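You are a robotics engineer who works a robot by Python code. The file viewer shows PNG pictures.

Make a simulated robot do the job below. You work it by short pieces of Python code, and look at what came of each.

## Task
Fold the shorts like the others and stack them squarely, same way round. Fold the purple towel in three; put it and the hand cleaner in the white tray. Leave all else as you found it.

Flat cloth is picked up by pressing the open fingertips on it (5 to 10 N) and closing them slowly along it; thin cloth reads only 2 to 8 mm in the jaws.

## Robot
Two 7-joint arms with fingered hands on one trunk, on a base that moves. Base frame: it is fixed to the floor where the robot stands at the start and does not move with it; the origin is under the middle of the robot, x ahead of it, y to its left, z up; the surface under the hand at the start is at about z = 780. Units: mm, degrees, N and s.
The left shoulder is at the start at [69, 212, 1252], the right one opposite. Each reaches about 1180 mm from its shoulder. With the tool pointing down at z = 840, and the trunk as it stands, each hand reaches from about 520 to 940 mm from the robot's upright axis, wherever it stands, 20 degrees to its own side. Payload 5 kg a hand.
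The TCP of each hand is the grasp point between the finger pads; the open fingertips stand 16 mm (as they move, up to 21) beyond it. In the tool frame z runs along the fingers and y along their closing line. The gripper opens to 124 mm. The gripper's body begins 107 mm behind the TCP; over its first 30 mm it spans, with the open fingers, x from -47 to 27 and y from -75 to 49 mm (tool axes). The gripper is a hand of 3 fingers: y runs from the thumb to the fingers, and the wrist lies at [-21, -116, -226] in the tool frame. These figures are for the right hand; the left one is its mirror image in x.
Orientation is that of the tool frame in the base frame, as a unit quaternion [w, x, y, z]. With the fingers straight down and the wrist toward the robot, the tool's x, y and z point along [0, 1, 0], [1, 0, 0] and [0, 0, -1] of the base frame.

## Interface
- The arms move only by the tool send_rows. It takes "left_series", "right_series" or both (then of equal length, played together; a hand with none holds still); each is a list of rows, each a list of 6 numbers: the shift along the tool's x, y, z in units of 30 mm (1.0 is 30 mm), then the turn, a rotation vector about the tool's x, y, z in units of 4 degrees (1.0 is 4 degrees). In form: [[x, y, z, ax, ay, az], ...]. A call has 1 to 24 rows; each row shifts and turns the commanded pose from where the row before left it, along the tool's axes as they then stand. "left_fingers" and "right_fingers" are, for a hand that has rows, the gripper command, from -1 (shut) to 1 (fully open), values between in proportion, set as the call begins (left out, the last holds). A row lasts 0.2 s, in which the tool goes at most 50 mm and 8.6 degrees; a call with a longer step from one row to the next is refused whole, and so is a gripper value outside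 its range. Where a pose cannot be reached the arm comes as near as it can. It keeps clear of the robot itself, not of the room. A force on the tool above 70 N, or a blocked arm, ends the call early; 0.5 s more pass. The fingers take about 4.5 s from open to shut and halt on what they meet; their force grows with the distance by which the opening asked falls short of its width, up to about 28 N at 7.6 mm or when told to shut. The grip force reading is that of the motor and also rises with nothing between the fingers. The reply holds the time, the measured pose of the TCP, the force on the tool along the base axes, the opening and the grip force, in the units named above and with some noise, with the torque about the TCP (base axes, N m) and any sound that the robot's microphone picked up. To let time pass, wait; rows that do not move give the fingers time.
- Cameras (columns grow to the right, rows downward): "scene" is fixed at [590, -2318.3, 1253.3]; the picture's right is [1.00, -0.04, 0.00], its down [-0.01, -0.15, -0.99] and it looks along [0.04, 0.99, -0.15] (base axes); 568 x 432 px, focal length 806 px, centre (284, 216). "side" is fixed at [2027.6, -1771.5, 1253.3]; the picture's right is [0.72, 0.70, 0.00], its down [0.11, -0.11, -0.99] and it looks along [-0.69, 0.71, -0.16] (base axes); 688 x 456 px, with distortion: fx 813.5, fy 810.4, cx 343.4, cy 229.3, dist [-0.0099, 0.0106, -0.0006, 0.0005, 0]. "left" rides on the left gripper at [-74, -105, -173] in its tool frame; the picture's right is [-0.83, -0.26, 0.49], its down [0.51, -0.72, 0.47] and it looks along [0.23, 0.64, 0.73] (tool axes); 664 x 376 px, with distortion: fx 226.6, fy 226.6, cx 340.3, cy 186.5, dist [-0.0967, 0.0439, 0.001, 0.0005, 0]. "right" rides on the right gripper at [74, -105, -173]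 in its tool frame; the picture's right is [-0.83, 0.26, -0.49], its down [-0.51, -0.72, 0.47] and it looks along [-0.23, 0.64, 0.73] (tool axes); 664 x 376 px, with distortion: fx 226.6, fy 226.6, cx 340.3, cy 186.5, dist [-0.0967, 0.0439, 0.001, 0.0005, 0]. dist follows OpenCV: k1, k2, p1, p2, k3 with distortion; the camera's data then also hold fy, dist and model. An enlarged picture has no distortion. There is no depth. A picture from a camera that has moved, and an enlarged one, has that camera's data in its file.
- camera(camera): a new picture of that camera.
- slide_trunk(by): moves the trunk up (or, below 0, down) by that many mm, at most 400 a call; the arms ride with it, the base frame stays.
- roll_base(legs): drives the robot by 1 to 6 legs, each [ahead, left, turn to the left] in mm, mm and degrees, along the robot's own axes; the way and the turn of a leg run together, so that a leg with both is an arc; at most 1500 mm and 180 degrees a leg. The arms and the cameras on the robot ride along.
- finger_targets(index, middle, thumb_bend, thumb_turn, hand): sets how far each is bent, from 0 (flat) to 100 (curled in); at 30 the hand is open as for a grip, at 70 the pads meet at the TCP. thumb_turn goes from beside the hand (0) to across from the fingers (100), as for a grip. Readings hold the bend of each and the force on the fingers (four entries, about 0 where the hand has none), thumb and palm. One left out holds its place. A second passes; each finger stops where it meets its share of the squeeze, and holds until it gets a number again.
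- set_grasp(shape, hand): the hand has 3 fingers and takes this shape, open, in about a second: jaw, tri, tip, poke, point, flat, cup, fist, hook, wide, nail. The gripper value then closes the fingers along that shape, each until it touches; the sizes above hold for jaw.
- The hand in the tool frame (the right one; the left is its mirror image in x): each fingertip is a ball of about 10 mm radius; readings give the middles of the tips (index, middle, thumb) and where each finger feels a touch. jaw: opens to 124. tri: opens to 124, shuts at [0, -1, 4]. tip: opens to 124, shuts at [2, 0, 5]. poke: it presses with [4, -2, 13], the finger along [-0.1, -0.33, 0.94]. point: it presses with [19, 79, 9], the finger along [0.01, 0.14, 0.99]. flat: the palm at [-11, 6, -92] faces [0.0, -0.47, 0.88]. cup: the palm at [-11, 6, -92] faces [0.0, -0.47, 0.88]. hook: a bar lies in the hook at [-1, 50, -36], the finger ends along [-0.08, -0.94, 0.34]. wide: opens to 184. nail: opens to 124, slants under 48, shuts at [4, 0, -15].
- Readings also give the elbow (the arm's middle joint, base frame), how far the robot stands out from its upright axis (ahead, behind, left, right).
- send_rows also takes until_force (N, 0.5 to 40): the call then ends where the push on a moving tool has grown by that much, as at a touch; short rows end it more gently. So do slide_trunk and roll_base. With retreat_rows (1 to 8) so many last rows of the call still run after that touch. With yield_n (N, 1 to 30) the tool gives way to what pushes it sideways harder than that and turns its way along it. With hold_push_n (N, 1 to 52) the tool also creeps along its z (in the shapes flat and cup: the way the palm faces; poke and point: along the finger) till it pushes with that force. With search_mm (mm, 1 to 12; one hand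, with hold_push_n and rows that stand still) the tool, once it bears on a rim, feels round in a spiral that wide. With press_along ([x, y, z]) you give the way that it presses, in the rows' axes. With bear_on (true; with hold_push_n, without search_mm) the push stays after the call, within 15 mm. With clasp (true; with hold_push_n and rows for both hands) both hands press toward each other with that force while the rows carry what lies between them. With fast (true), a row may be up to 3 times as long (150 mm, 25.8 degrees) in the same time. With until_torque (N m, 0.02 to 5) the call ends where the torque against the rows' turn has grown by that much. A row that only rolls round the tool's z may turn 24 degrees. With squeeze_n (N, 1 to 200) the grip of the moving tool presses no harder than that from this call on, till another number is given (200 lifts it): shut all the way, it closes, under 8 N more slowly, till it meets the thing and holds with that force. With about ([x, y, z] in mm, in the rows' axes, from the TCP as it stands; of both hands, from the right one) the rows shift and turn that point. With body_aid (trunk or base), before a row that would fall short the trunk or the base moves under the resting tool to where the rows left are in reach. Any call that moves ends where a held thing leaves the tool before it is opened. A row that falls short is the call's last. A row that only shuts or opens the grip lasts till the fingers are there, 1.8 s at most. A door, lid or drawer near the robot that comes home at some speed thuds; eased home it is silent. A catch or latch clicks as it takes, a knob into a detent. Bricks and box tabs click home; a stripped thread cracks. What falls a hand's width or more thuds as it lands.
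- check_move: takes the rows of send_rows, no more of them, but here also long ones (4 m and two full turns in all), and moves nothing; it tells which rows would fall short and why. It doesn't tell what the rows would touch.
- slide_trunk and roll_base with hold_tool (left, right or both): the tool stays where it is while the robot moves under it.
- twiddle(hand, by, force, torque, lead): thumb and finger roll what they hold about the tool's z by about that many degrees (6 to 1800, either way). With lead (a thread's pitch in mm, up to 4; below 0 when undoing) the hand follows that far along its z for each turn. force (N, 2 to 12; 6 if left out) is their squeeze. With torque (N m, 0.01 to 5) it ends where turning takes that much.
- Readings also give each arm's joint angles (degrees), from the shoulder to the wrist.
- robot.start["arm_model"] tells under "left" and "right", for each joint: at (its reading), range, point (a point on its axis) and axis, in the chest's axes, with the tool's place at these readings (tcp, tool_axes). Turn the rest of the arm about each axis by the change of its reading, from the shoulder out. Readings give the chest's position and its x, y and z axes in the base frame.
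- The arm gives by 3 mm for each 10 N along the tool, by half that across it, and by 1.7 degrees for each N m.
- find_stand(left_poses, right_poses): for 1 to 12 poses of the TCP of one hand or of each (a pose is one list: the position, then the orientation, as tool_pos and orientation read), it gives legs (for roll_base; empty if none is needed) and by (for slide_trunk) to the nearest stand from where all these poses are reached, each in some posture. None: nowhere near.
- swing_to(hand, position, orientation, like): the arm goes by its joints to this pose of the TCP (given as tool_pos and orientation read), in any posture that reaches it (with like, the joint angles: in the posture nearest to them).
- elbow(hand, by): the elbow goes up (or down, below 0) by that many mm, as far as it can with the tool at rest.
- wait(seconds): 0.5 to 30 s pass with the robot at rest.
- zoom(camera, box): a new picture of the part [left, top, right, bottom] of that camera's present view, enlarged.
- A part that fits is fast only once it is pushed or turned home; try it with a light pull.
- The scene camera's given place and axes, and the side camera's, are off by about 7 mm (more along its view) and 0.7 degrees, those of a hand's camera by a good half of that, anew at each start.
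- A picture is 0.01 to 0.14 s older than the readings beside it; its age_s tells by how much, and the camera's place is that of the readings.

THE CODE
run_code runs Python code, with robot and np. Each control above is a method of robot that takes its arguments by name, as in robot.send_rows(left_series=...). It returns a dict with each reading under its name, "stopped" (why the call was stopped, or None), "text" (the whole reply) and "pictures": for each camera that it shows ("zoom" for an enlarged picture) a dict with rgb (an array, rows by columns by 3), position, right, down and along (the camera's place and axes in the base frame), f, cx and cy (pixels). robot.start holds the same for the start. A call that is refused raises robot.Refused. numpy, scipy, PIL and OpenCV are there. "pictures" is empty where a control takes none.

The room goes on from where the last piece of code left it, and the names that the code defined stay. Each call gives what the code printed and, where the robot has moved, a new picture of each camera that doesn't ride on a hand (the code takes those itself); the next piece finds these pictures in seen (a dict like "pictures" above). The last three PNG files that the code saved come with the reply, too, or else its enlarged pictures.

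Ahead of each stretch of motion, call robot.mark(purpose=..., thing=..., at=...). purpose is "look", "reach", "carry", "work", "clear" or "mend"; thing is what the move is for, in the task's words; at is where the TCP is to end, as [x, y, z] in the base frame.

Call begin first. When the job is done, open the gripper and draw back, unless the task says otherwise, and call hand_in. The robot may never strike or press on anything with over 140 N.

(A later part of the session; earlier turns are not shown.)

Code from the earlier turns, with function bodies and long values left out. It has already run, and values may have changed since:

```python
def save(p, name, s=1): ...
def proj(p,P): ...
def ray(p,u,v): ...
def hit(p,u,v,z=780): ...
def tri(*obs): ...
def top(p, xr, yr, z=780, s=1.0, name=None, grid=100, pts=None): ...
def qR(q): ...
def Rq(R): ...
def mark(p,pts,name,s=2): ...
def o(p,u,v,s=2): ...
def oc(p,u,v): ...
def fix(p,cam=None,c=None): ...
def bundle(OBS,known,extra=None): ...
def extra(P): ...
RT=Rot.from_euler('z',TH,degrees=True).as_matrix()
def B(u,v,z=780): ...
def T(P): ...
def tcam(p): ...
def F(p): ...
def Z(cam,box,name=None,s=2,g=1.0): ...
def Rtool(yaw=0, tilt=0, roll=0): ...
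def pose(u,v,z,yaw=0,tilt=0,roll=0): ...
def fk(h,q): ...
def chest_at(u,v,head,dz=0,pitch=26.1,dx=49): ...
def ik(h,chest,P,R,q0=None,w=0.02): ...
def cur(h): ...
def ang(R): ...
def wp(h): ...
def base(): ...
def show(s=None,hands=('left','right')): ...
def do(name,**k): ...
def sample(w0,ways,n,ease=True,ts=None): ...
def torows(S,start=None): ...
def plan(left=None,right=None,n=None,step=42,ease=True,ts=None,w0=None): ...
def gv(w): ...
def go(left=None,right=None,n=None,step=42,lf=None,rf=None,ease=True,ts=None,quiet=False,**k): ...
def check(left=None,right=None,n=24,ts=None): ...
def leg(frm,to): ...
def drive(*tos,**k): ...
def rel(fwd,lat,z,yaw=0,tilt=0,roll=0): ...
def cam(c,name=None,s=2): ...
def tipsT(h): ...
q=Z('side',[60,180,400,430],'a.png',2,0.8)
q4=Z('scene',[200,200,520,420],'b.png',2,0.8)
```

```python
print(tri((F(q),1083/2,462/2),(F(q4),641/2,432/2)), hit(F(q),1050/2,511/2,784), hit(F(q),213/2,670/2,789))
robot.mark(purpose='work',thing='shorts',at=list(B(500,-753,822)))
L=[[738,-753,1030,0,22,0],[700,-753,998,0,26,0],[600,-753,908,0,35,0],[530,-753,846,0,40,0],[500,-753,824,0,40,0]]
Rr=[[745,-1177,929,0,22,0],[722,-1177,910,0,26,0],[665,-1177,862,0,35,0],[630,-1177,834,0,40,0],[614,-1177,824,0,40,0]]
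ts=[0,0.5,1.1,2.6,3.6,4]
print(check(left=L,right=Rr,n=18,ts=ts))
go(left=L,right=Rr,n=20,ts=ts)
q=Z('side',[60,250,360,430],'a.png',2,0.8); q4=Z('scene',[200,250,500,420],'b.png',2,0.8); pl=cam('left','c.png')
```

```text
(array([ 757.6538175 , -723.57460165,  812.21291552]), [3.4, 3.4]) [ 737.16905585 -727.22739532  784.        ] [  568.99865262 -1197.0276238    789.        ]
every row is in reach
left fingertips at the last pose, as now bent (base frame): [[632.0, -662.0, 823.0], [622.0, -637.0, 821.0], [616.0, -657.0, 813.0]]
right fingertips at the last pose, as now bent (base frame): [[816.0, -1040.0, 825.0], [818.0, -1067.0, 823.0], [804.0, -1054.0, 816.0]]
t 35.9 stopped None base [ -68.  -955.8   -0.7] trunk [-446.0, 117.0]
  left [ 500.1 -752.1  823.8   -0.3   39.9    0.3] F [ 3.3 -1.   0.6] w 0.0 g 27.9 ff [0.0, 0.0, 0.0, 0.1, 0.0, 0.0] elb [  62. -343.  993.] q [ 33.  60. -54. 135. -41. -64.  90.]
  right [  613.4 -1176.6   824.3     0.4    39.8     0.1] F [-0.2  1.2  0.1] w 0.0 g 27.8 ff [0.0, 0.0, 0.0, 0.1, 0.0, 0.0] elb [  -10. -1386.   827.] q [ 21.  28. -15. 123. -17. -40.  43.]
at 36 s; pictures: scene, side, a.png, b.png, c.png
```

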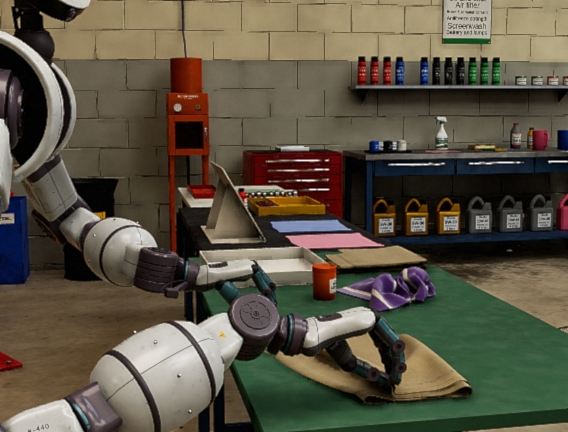

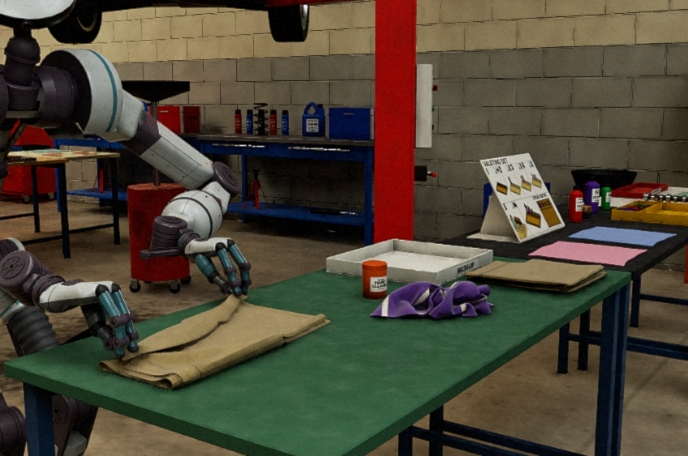

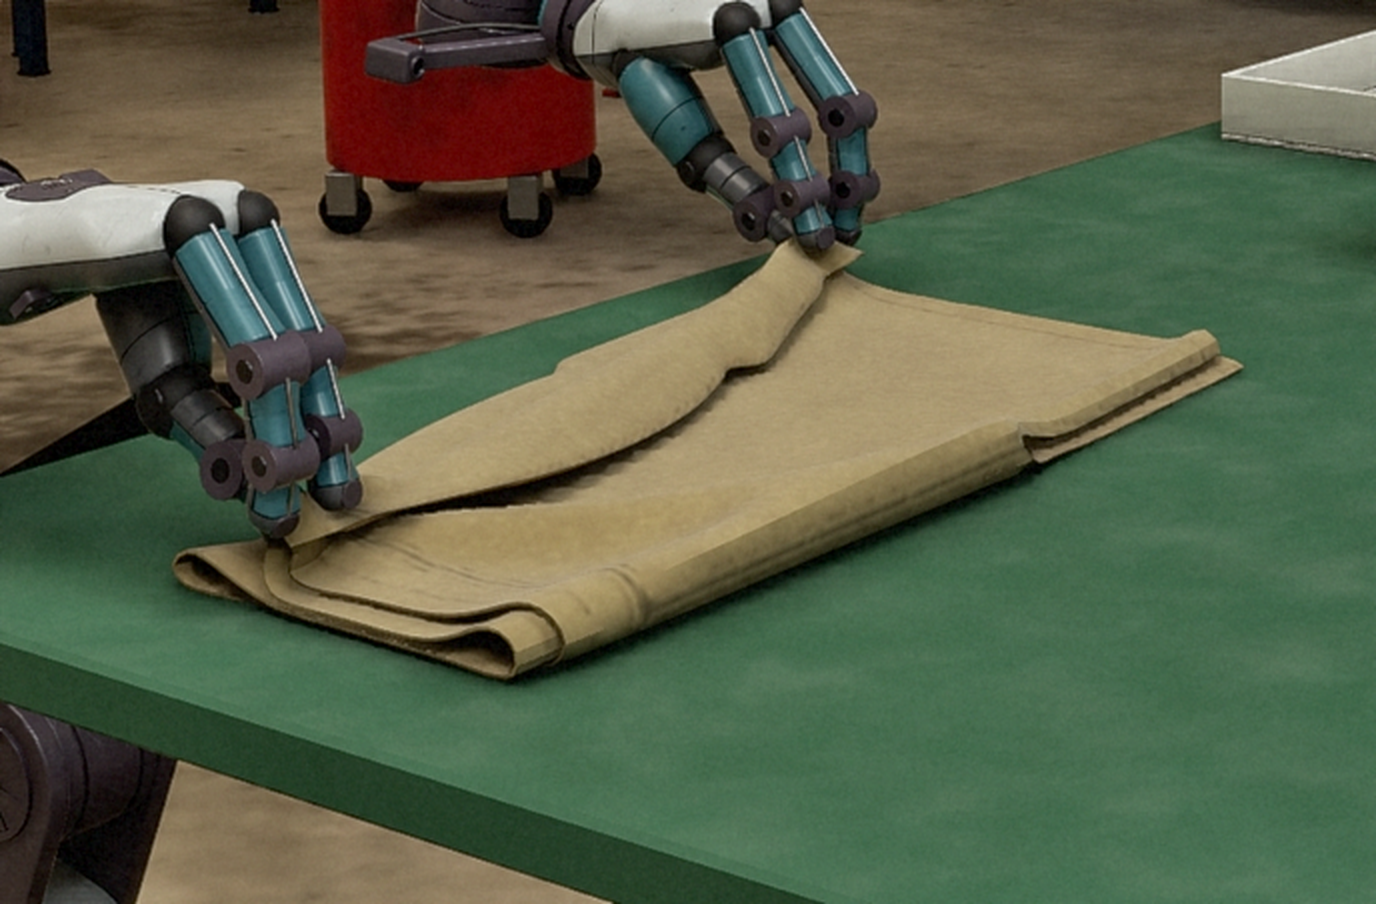

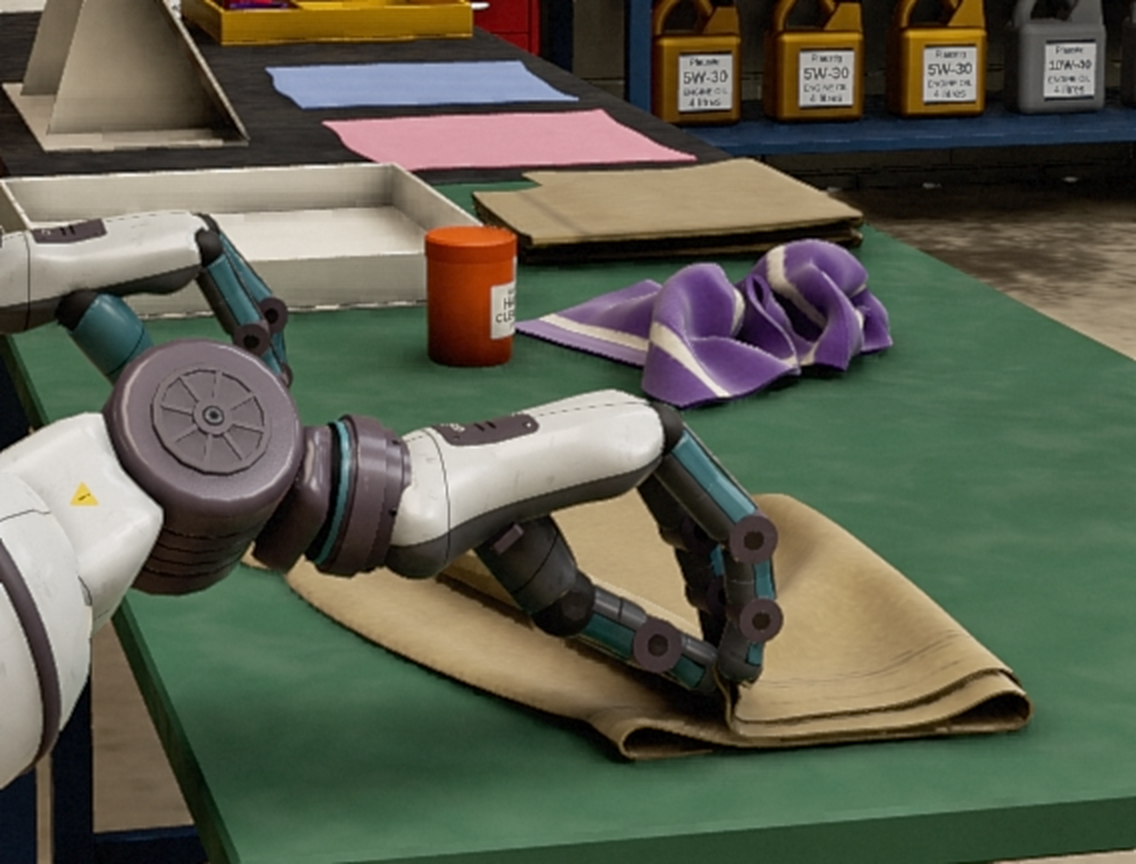

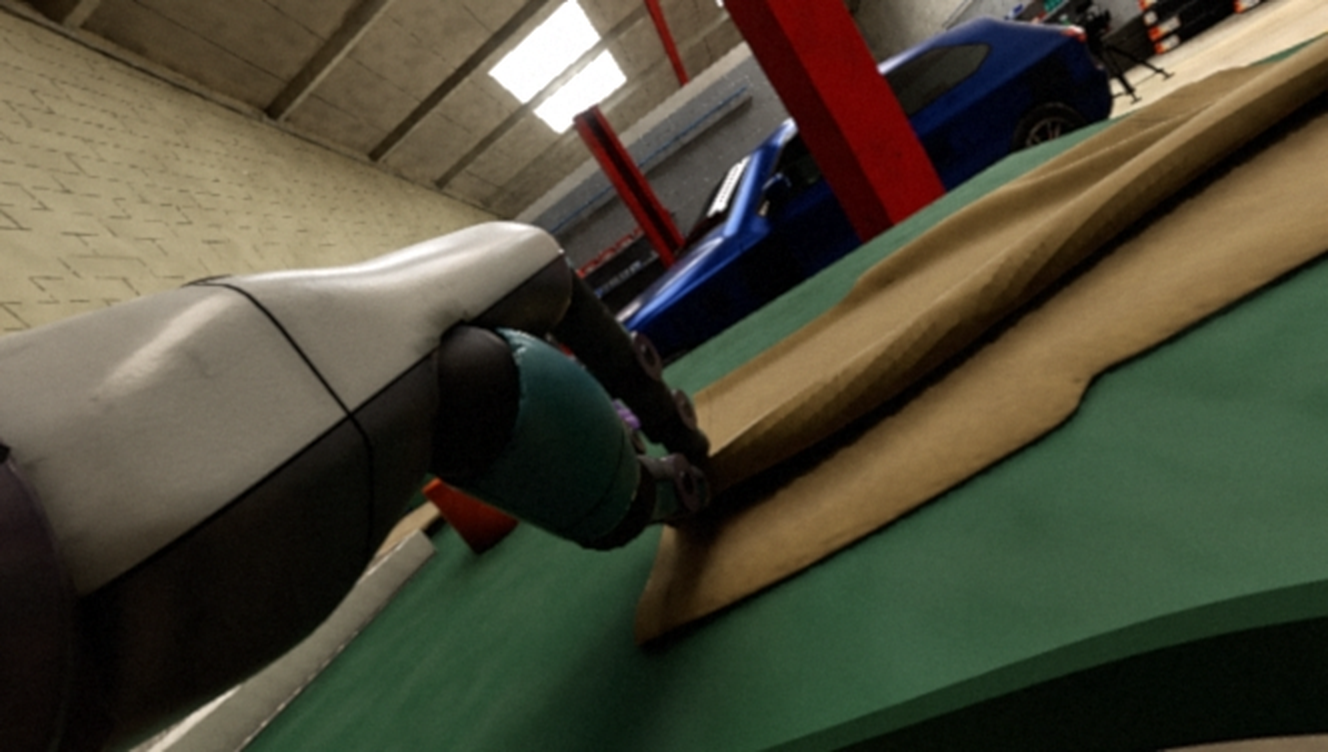

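```python
robot.mark(purpose='clear',thing='shorts',at=list(B(495,-753,842)))
go(left=[[500,-753,828,0,40,0],[495,-753,842,0,40,0]],right=[[614,-1177,828,0,40,0],[609,-1177,842,0,40,0]],n=10,lf=55,rf=55,ts=[0,1,2])
q=Z('side',[60,250,360,430],'a.png',2,0.8); q4=Z('scene',[200,250,500,420],'b.png',2,0.8); pl=cam('left','c.png')
```

```text
t 38.3 stopped None base [ -68.  -955.8   -0.7] trunk [-446.0, 117.0]
  left [ 494.6 -753.   841.8    0.2   40.3   -0.3] F [2.8 0.2 0.8] w 53.8 g 0.1 ff [0.0, 0.0, 0.0, 0.0, 0.0, 0.0] elb [  61. -341.  997.] q [ 33.  61. -53. 137. -40. -66.  89.]
  right [  609.5 -1177.5   841.2    -0.1    39.9     0.1] F [ 0.3 -0.2  0. ] w 55.0 g 0.0 ff [0.1, 0.0, 0.0, 0.0, 0.0, 0.1] elb [   -8. -1389.   828.] q [ 21.  29. -15. 125. -16. -43.  42.]
at 38 s; pictures: scene, side, a.png, b.png, c.png
```

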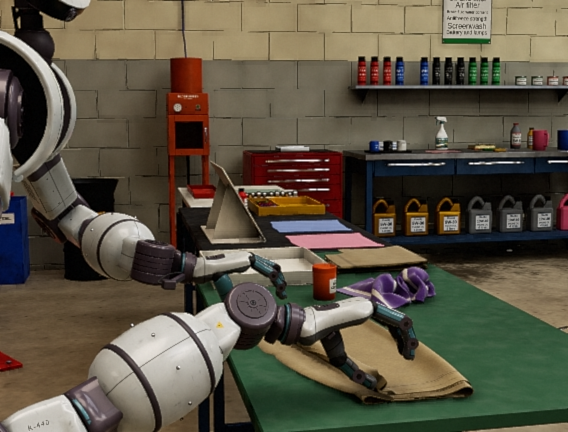

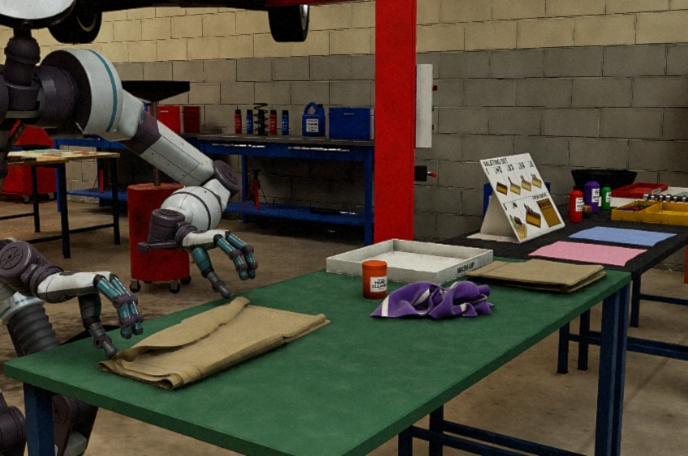

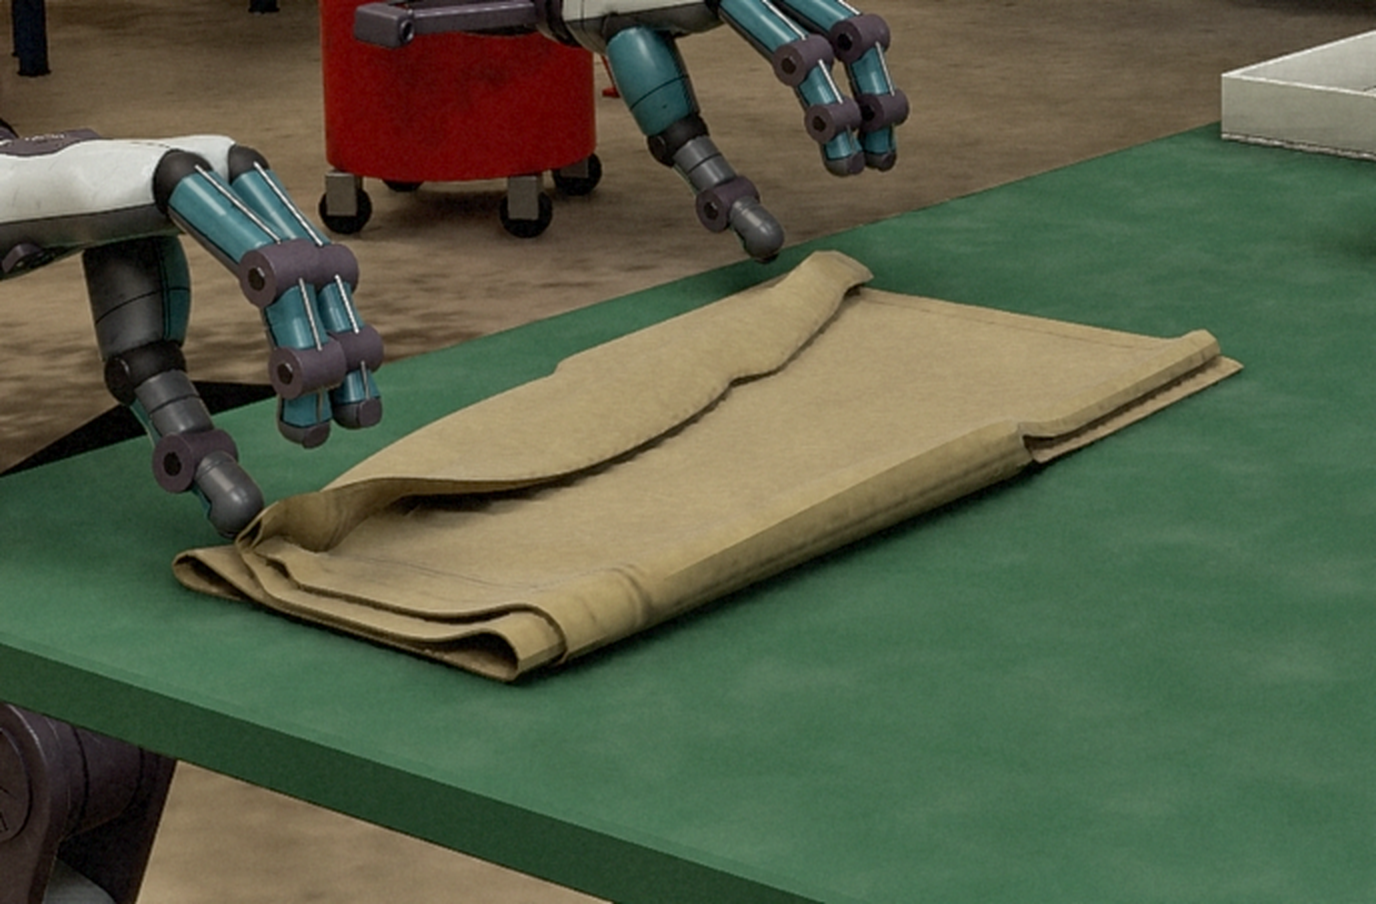

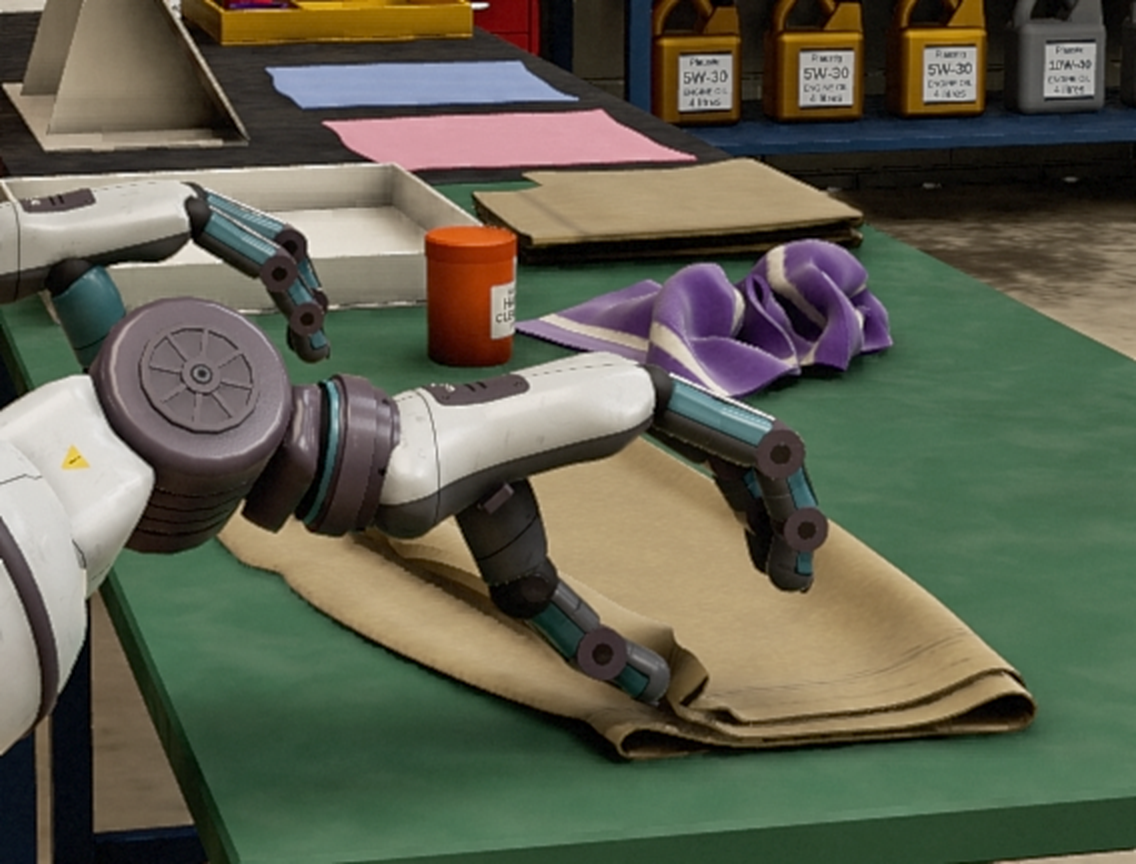

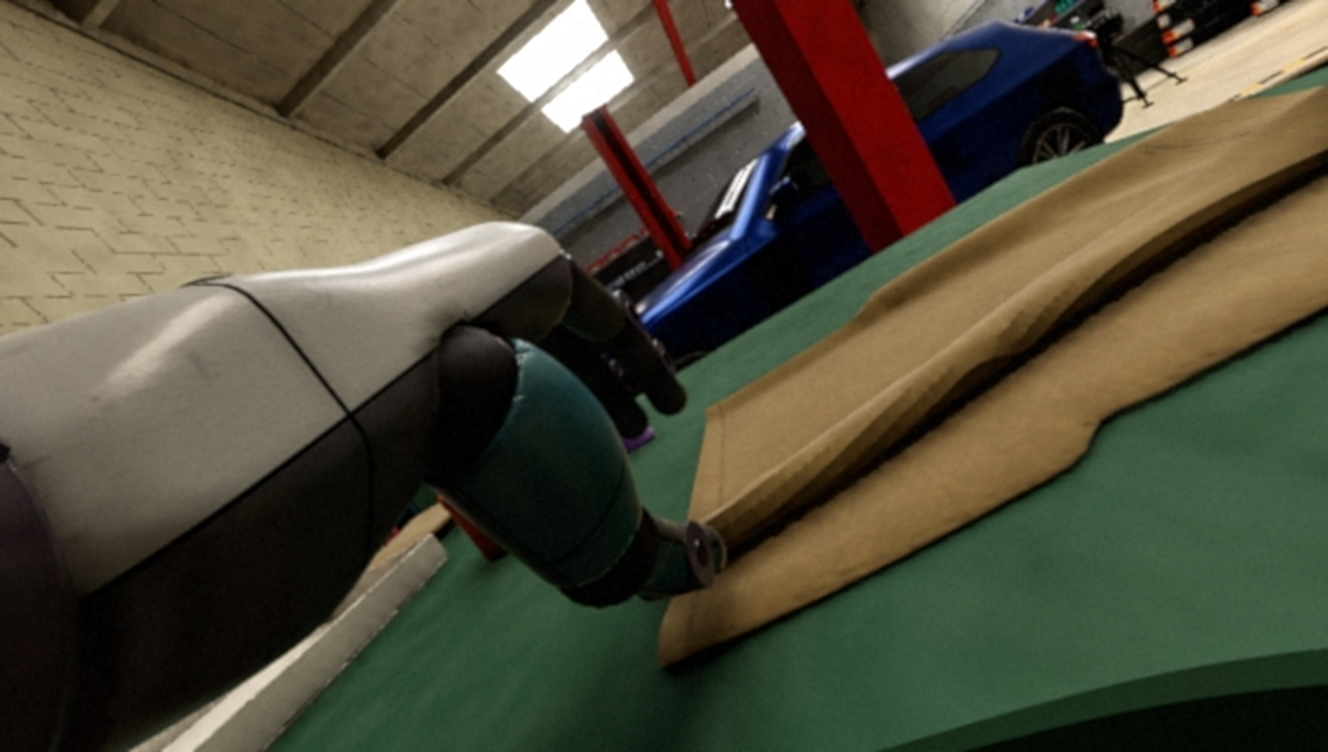

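```python
top(F(q),(400,850),(-1260,-660),z=795,s=2,grid=50,name='a.png')
pr=cam('right','b.png')
q5=Z('side',[100,300,230,385],'c.png',2,0.8)
for uv in [(872,277),(775,368),(730,385),(640,440),(560,478),(480,492),(400,490)]: print(hit(F(q),uv[0]/2,uv[1]/2,796).round())
```

```text
[ 519. -730.  796.]
[ 589. -879.  796.]
[ 591. -910.  796.]
[ 616. -993.  796.]
[  626. -1049.   796.]
[  612. -1080.   796.]
[  583. -1096.   796.]
at 38 s; pictures: a.png, b.png, c.png
```

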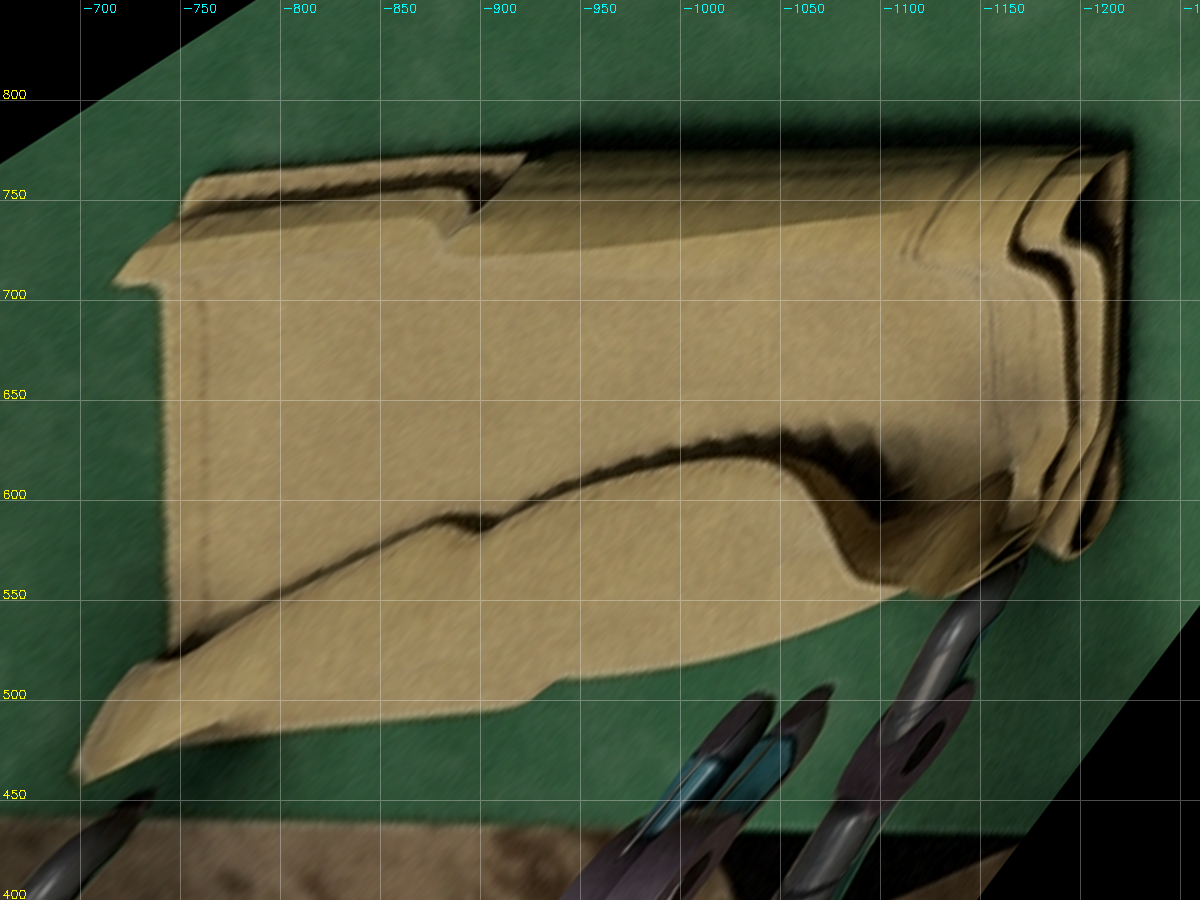

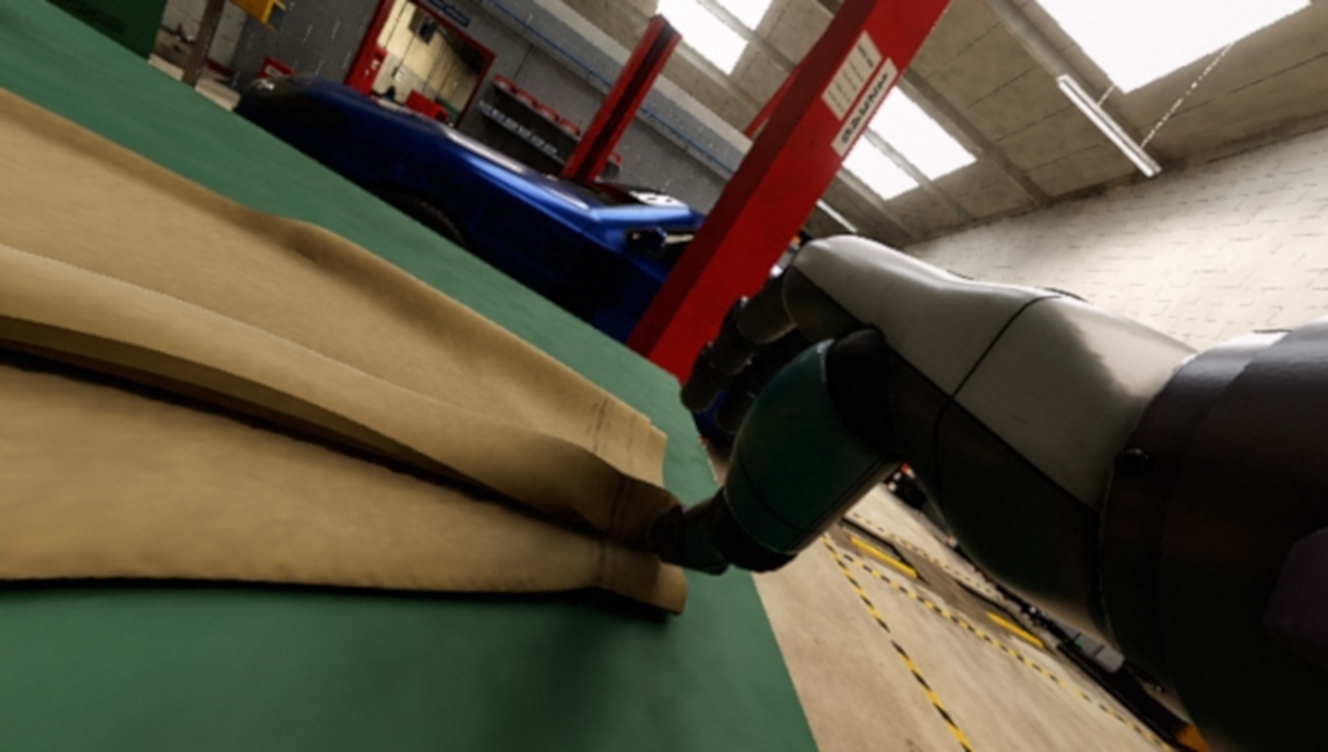

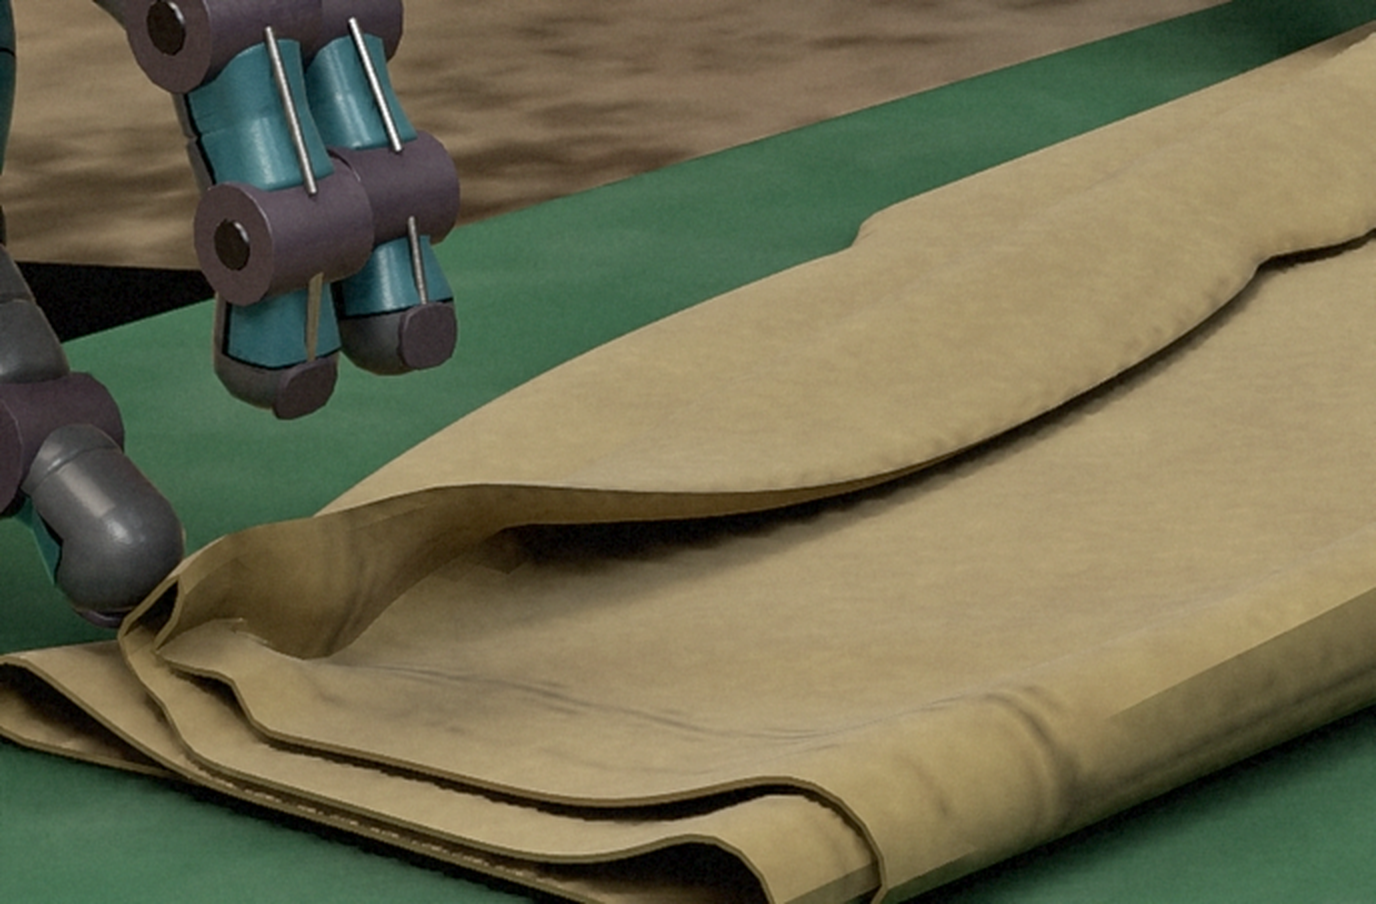

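```python
def tcp_for(tip,yaw,tilt,off=(0,71.5,4.5),roll=0):
    R=RT.T@Rtool(yaw,tilt,roll); return list(np.array(tip,float)-R@np.array(off))+[yaw,tilt,roll]
for yl in (0,-20,-35):
    L=[tcp_for([590,-790,880],yl/2,15),tcp_for([605,-810,803],yl,-6),tcp_for([445,-810,803],yl,-6)]
    Rr=[tcp_for([660,-1120,880],0,15),tcp_for([665,-1060,803],0,-6),tcp_for([500,-1060,803],0,-6)]
    print(np.round(L[-1]),check(left=L,right=Rr,n=24,ts=[0,1,2,4]))
```

```text
[ 374. -810.  815.    0.   -6.    0.] left hand would fall short: row 24 (row 24: joint 4 at its end (1 is at the shoulder); short by 10.0 mm and 0.0 degrees; the last pose is in reach with the trunk moved by 50.0 mm; with body_aid the robot looks for a place from which the rows are in reach)
left fingertips at the last pose, as now bent (base frame): [[546.0, -735.0, 807.0], [541.0, -711.0, 807.0], [470.0, -740.0, 816.0]]
right fingertips at the last pose, as now bent (base frame): [[643.0, -955.0, 807.0], [646.0, -979.0, 807.0], [570.0, -976.0, 815.0]]
[ 379. -786.  815.  -20.   -6.    0.] every row is in reach
left fingertips at the last pose, as now bent (base frame): [[543.0, -723.0, 806.0], [547.0, -699.0, 806.0], [470.0, -701.0, 815.0]]
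right fingertips at the last pose, as now bent (base frame): [[643.0, -955.0, 807.0], [646.0, -979.0, 807.0], [570.0, -976.0, 815.0]]
[ 387. -769.  815.  -35.   -6.    0.] every row is in reach
left fingertips at the last pose, as now bent (base frame): [[543.0, -714.0, 806.0], [554.0, -691.0, 806.0], [479.0, -674.0, 816.0]]
right fingertips at the last pose, as now bent (base frame): [[643.0, -955.0, 807.0], [646.0, -979.0, 807.0], [570.0, -976.0, 815.0]]
at 38 s; pictures: scene, side
```

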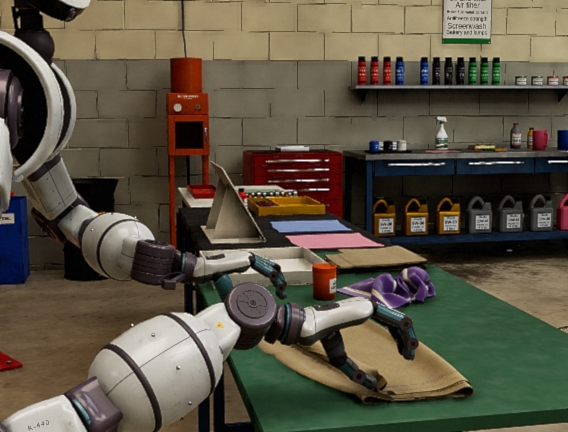

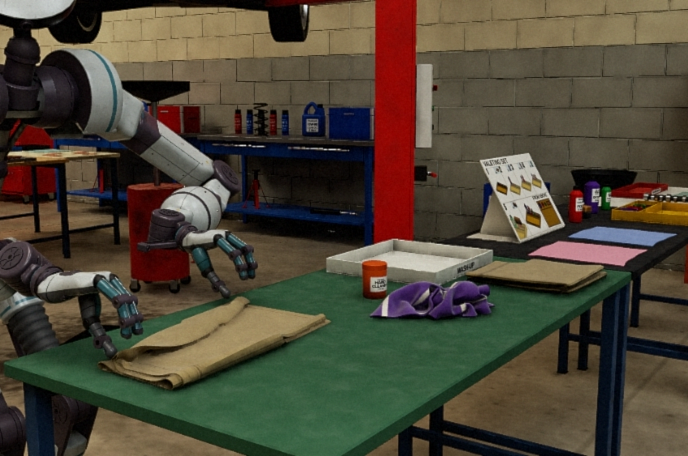

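```python
robot.mark(purpose='mend',thing='shorts',at=list(B(*tcp_for([605,-810,803],-18,-6)[:3])))
L=[[505,-765,885,-5,25,0],tcp_for([605,-805,850],-15,0),tcp_for([605,-810,803],-18,-6)]
Rr=[[608,-1160,885,0,25,0],tcp_for([665,-1070,850],0,0),tcp_for([665,-1060,803],0,-6)]
go(left=L,right=Rr,n=14,ts=[0,1,2.2,3.2],lf=124,rf=124)
for h in('left','right'): print(h,np.round(tipsT(h),1))
q=Z('side',[60,250,360,430],'a.png',2,0.8); q4=Z('scene',[200,280,500,420],'b.png',2,0.8)
```

```text
t 41.6 stopped None base [ -68.  -955.8   -0.7] trunk [-446.0, 117.0]
  left [ 537.7 -788.2  815.1  -17.9   -6.2   -0.2] F [-0.4 -0.1  0.1] w 115.5 g 0.0 ff [0.0, 0.1, 0.0, 0.0, 0.0, 0.0] elb [ 210. -373. 1028.] q [ 64.  54. -57. 124.  40. -72.  44.]
  right [  594.4 -1060.3   815.8     0.1    -5.8     0.3] F [0.5 0.3 0.1] w 123.2 g 0.0 ff [0.1, 0.0, 0.1, 0.0, 0.0, 0.1] elb [  192. -1321.   843.] q [ 48.  21. -29. 116.  14. -97.  34.]
left [[ 600.9 -817.4  803.9]
 [ 609.2 -795.5  803.5]
 [ 469.  -766.5  820. ]]
right [[  663.3 -1052.8   804.8]
 [  665.4 -1075.9   802.9]
 [  522.3 -1060.6   821.2]]
at 43 s; pictures: scene, side, a.png, b.png
```

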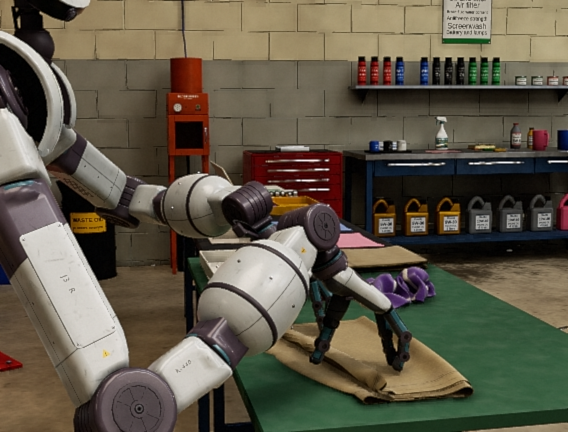

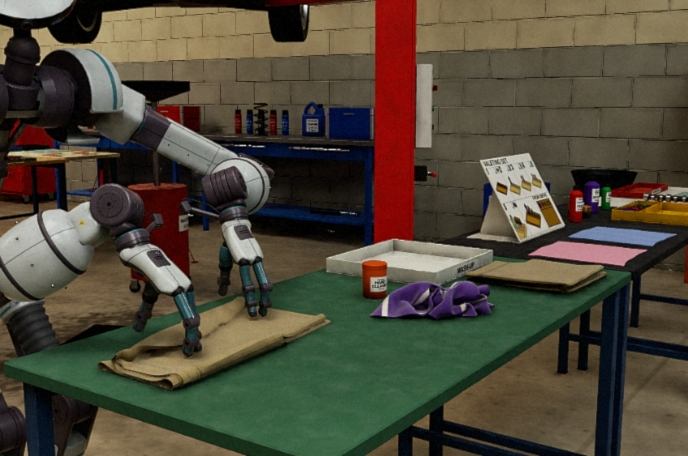

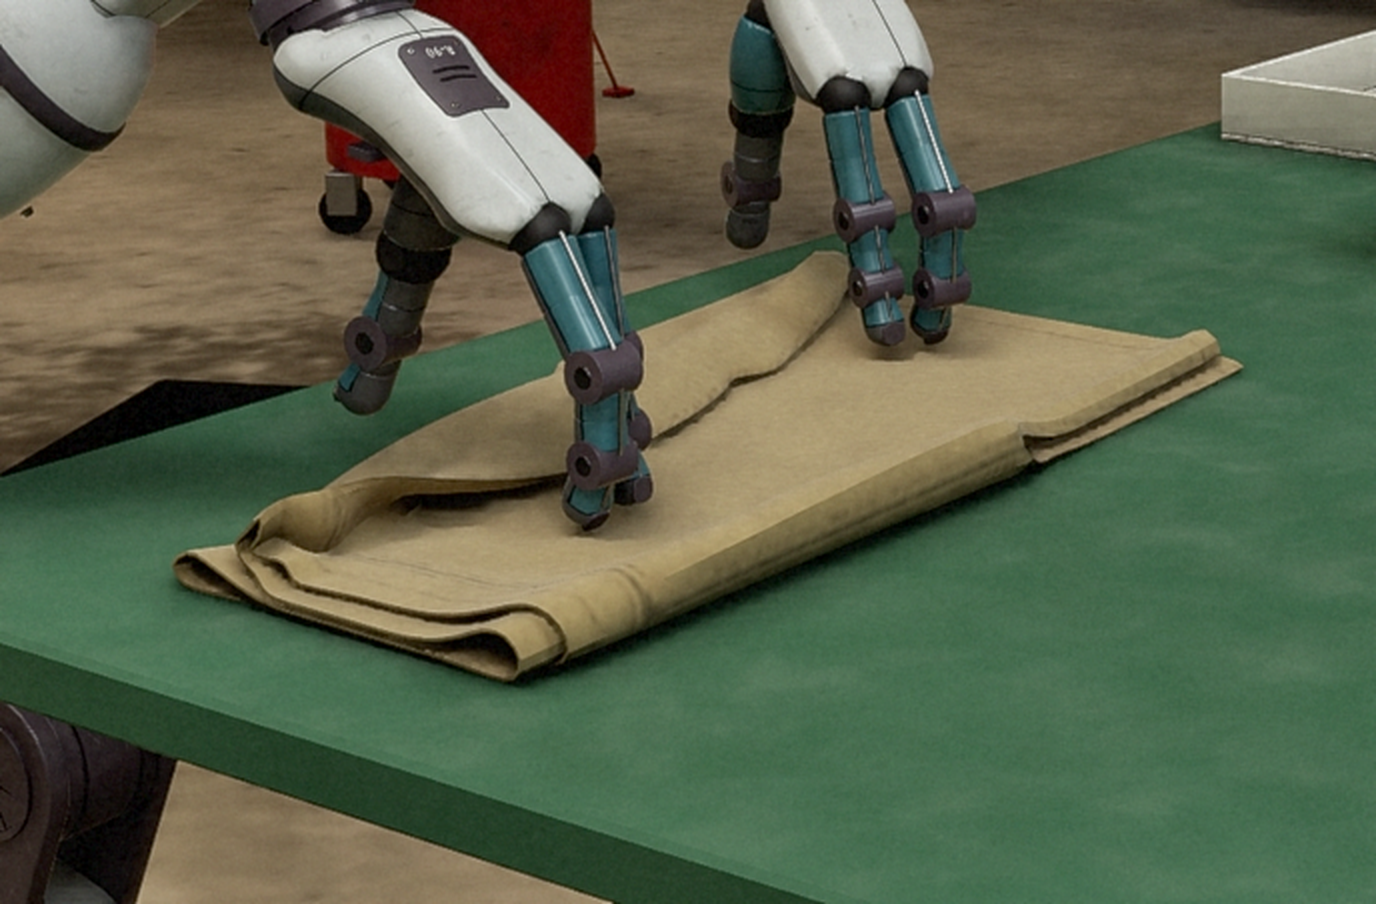

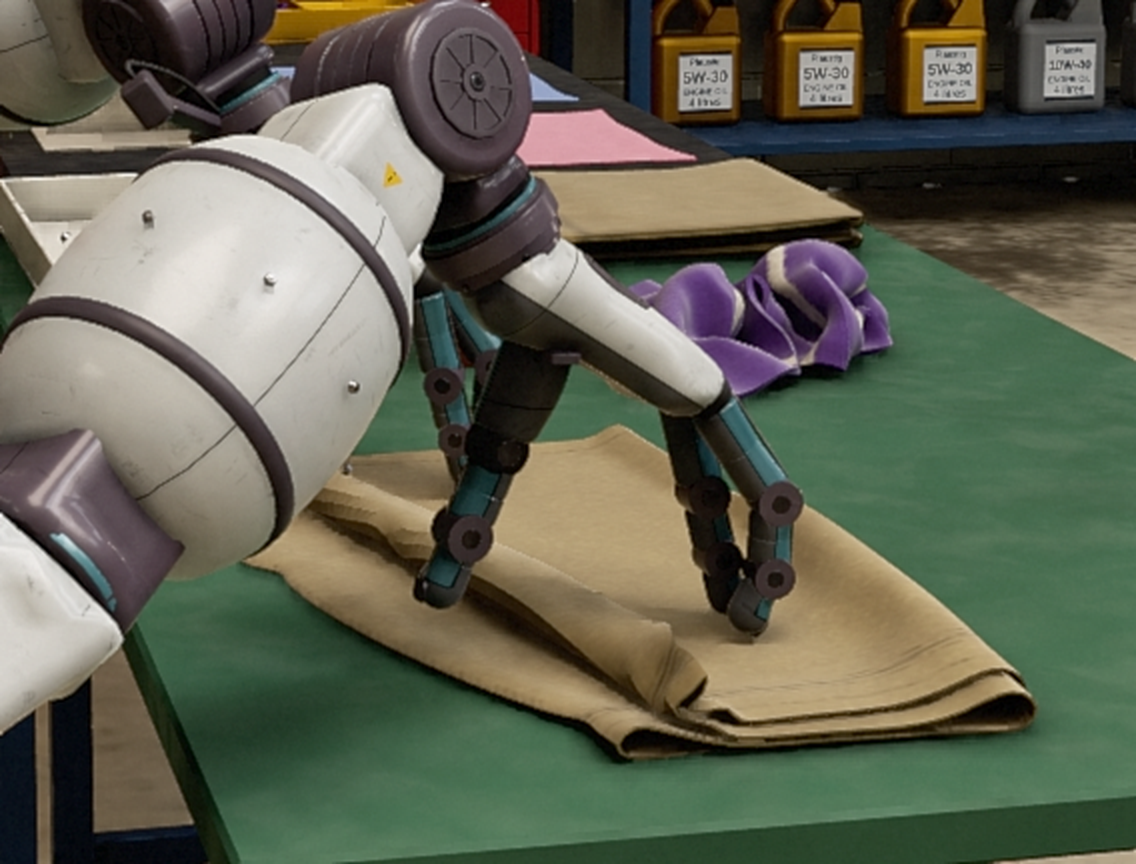

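```python
robot.mark(purpose='mend',thing='shorts',at=list(B(*tcp_for([510,-810,801],-18,-6)[:3])))
L=[tcp_for([585,-810,800.5],-18,-6),tcp_for([510,-810,801],-18,-6)]
Rr=[tcp_for([645,-1060,802],0,-6),tcp_for([570,-1060,803],0,-6)]
go(left=L,right=Rr,n=10,ts=[0,1,4.5])
q=Z('side',[60,250,360,430],'a.png',2,0.8); q4=Z('scene',[200,280,500,420],'b.png',2,0.8); pr=cam('right','c.png')
```

```text
t 45.1 stopped None base [ -68.  -955.8   -0.7] trunk [-446.0, 117.0]
  left [ 443.  -788.   812.5  -17.9   -6.1    0.3] F [-0.  -0.1  0.1] w 115.8 g 0.1 ff [0.0, 0.1, 0.1, 0.1, 0.1, 0.0] elb [ 165. -345. 1039.] q [ 58.  60. -58. 136.  33. -74.  52.]
  right [  499.5 -1060.    814.7    -0.     -5.9    -0.1] F [ 0.1 -0.2 -0.1] w 123.2 g 0.0 ff [0.0, 0.0, 0.1, 0.0, 0.1, 0.0] elb [  131. -1344.   827.] q [  40.   24.  -30.  129.   11. -101.   38.]
at 47 s; pictures: scene, side, a.png, b.png, c.png
```

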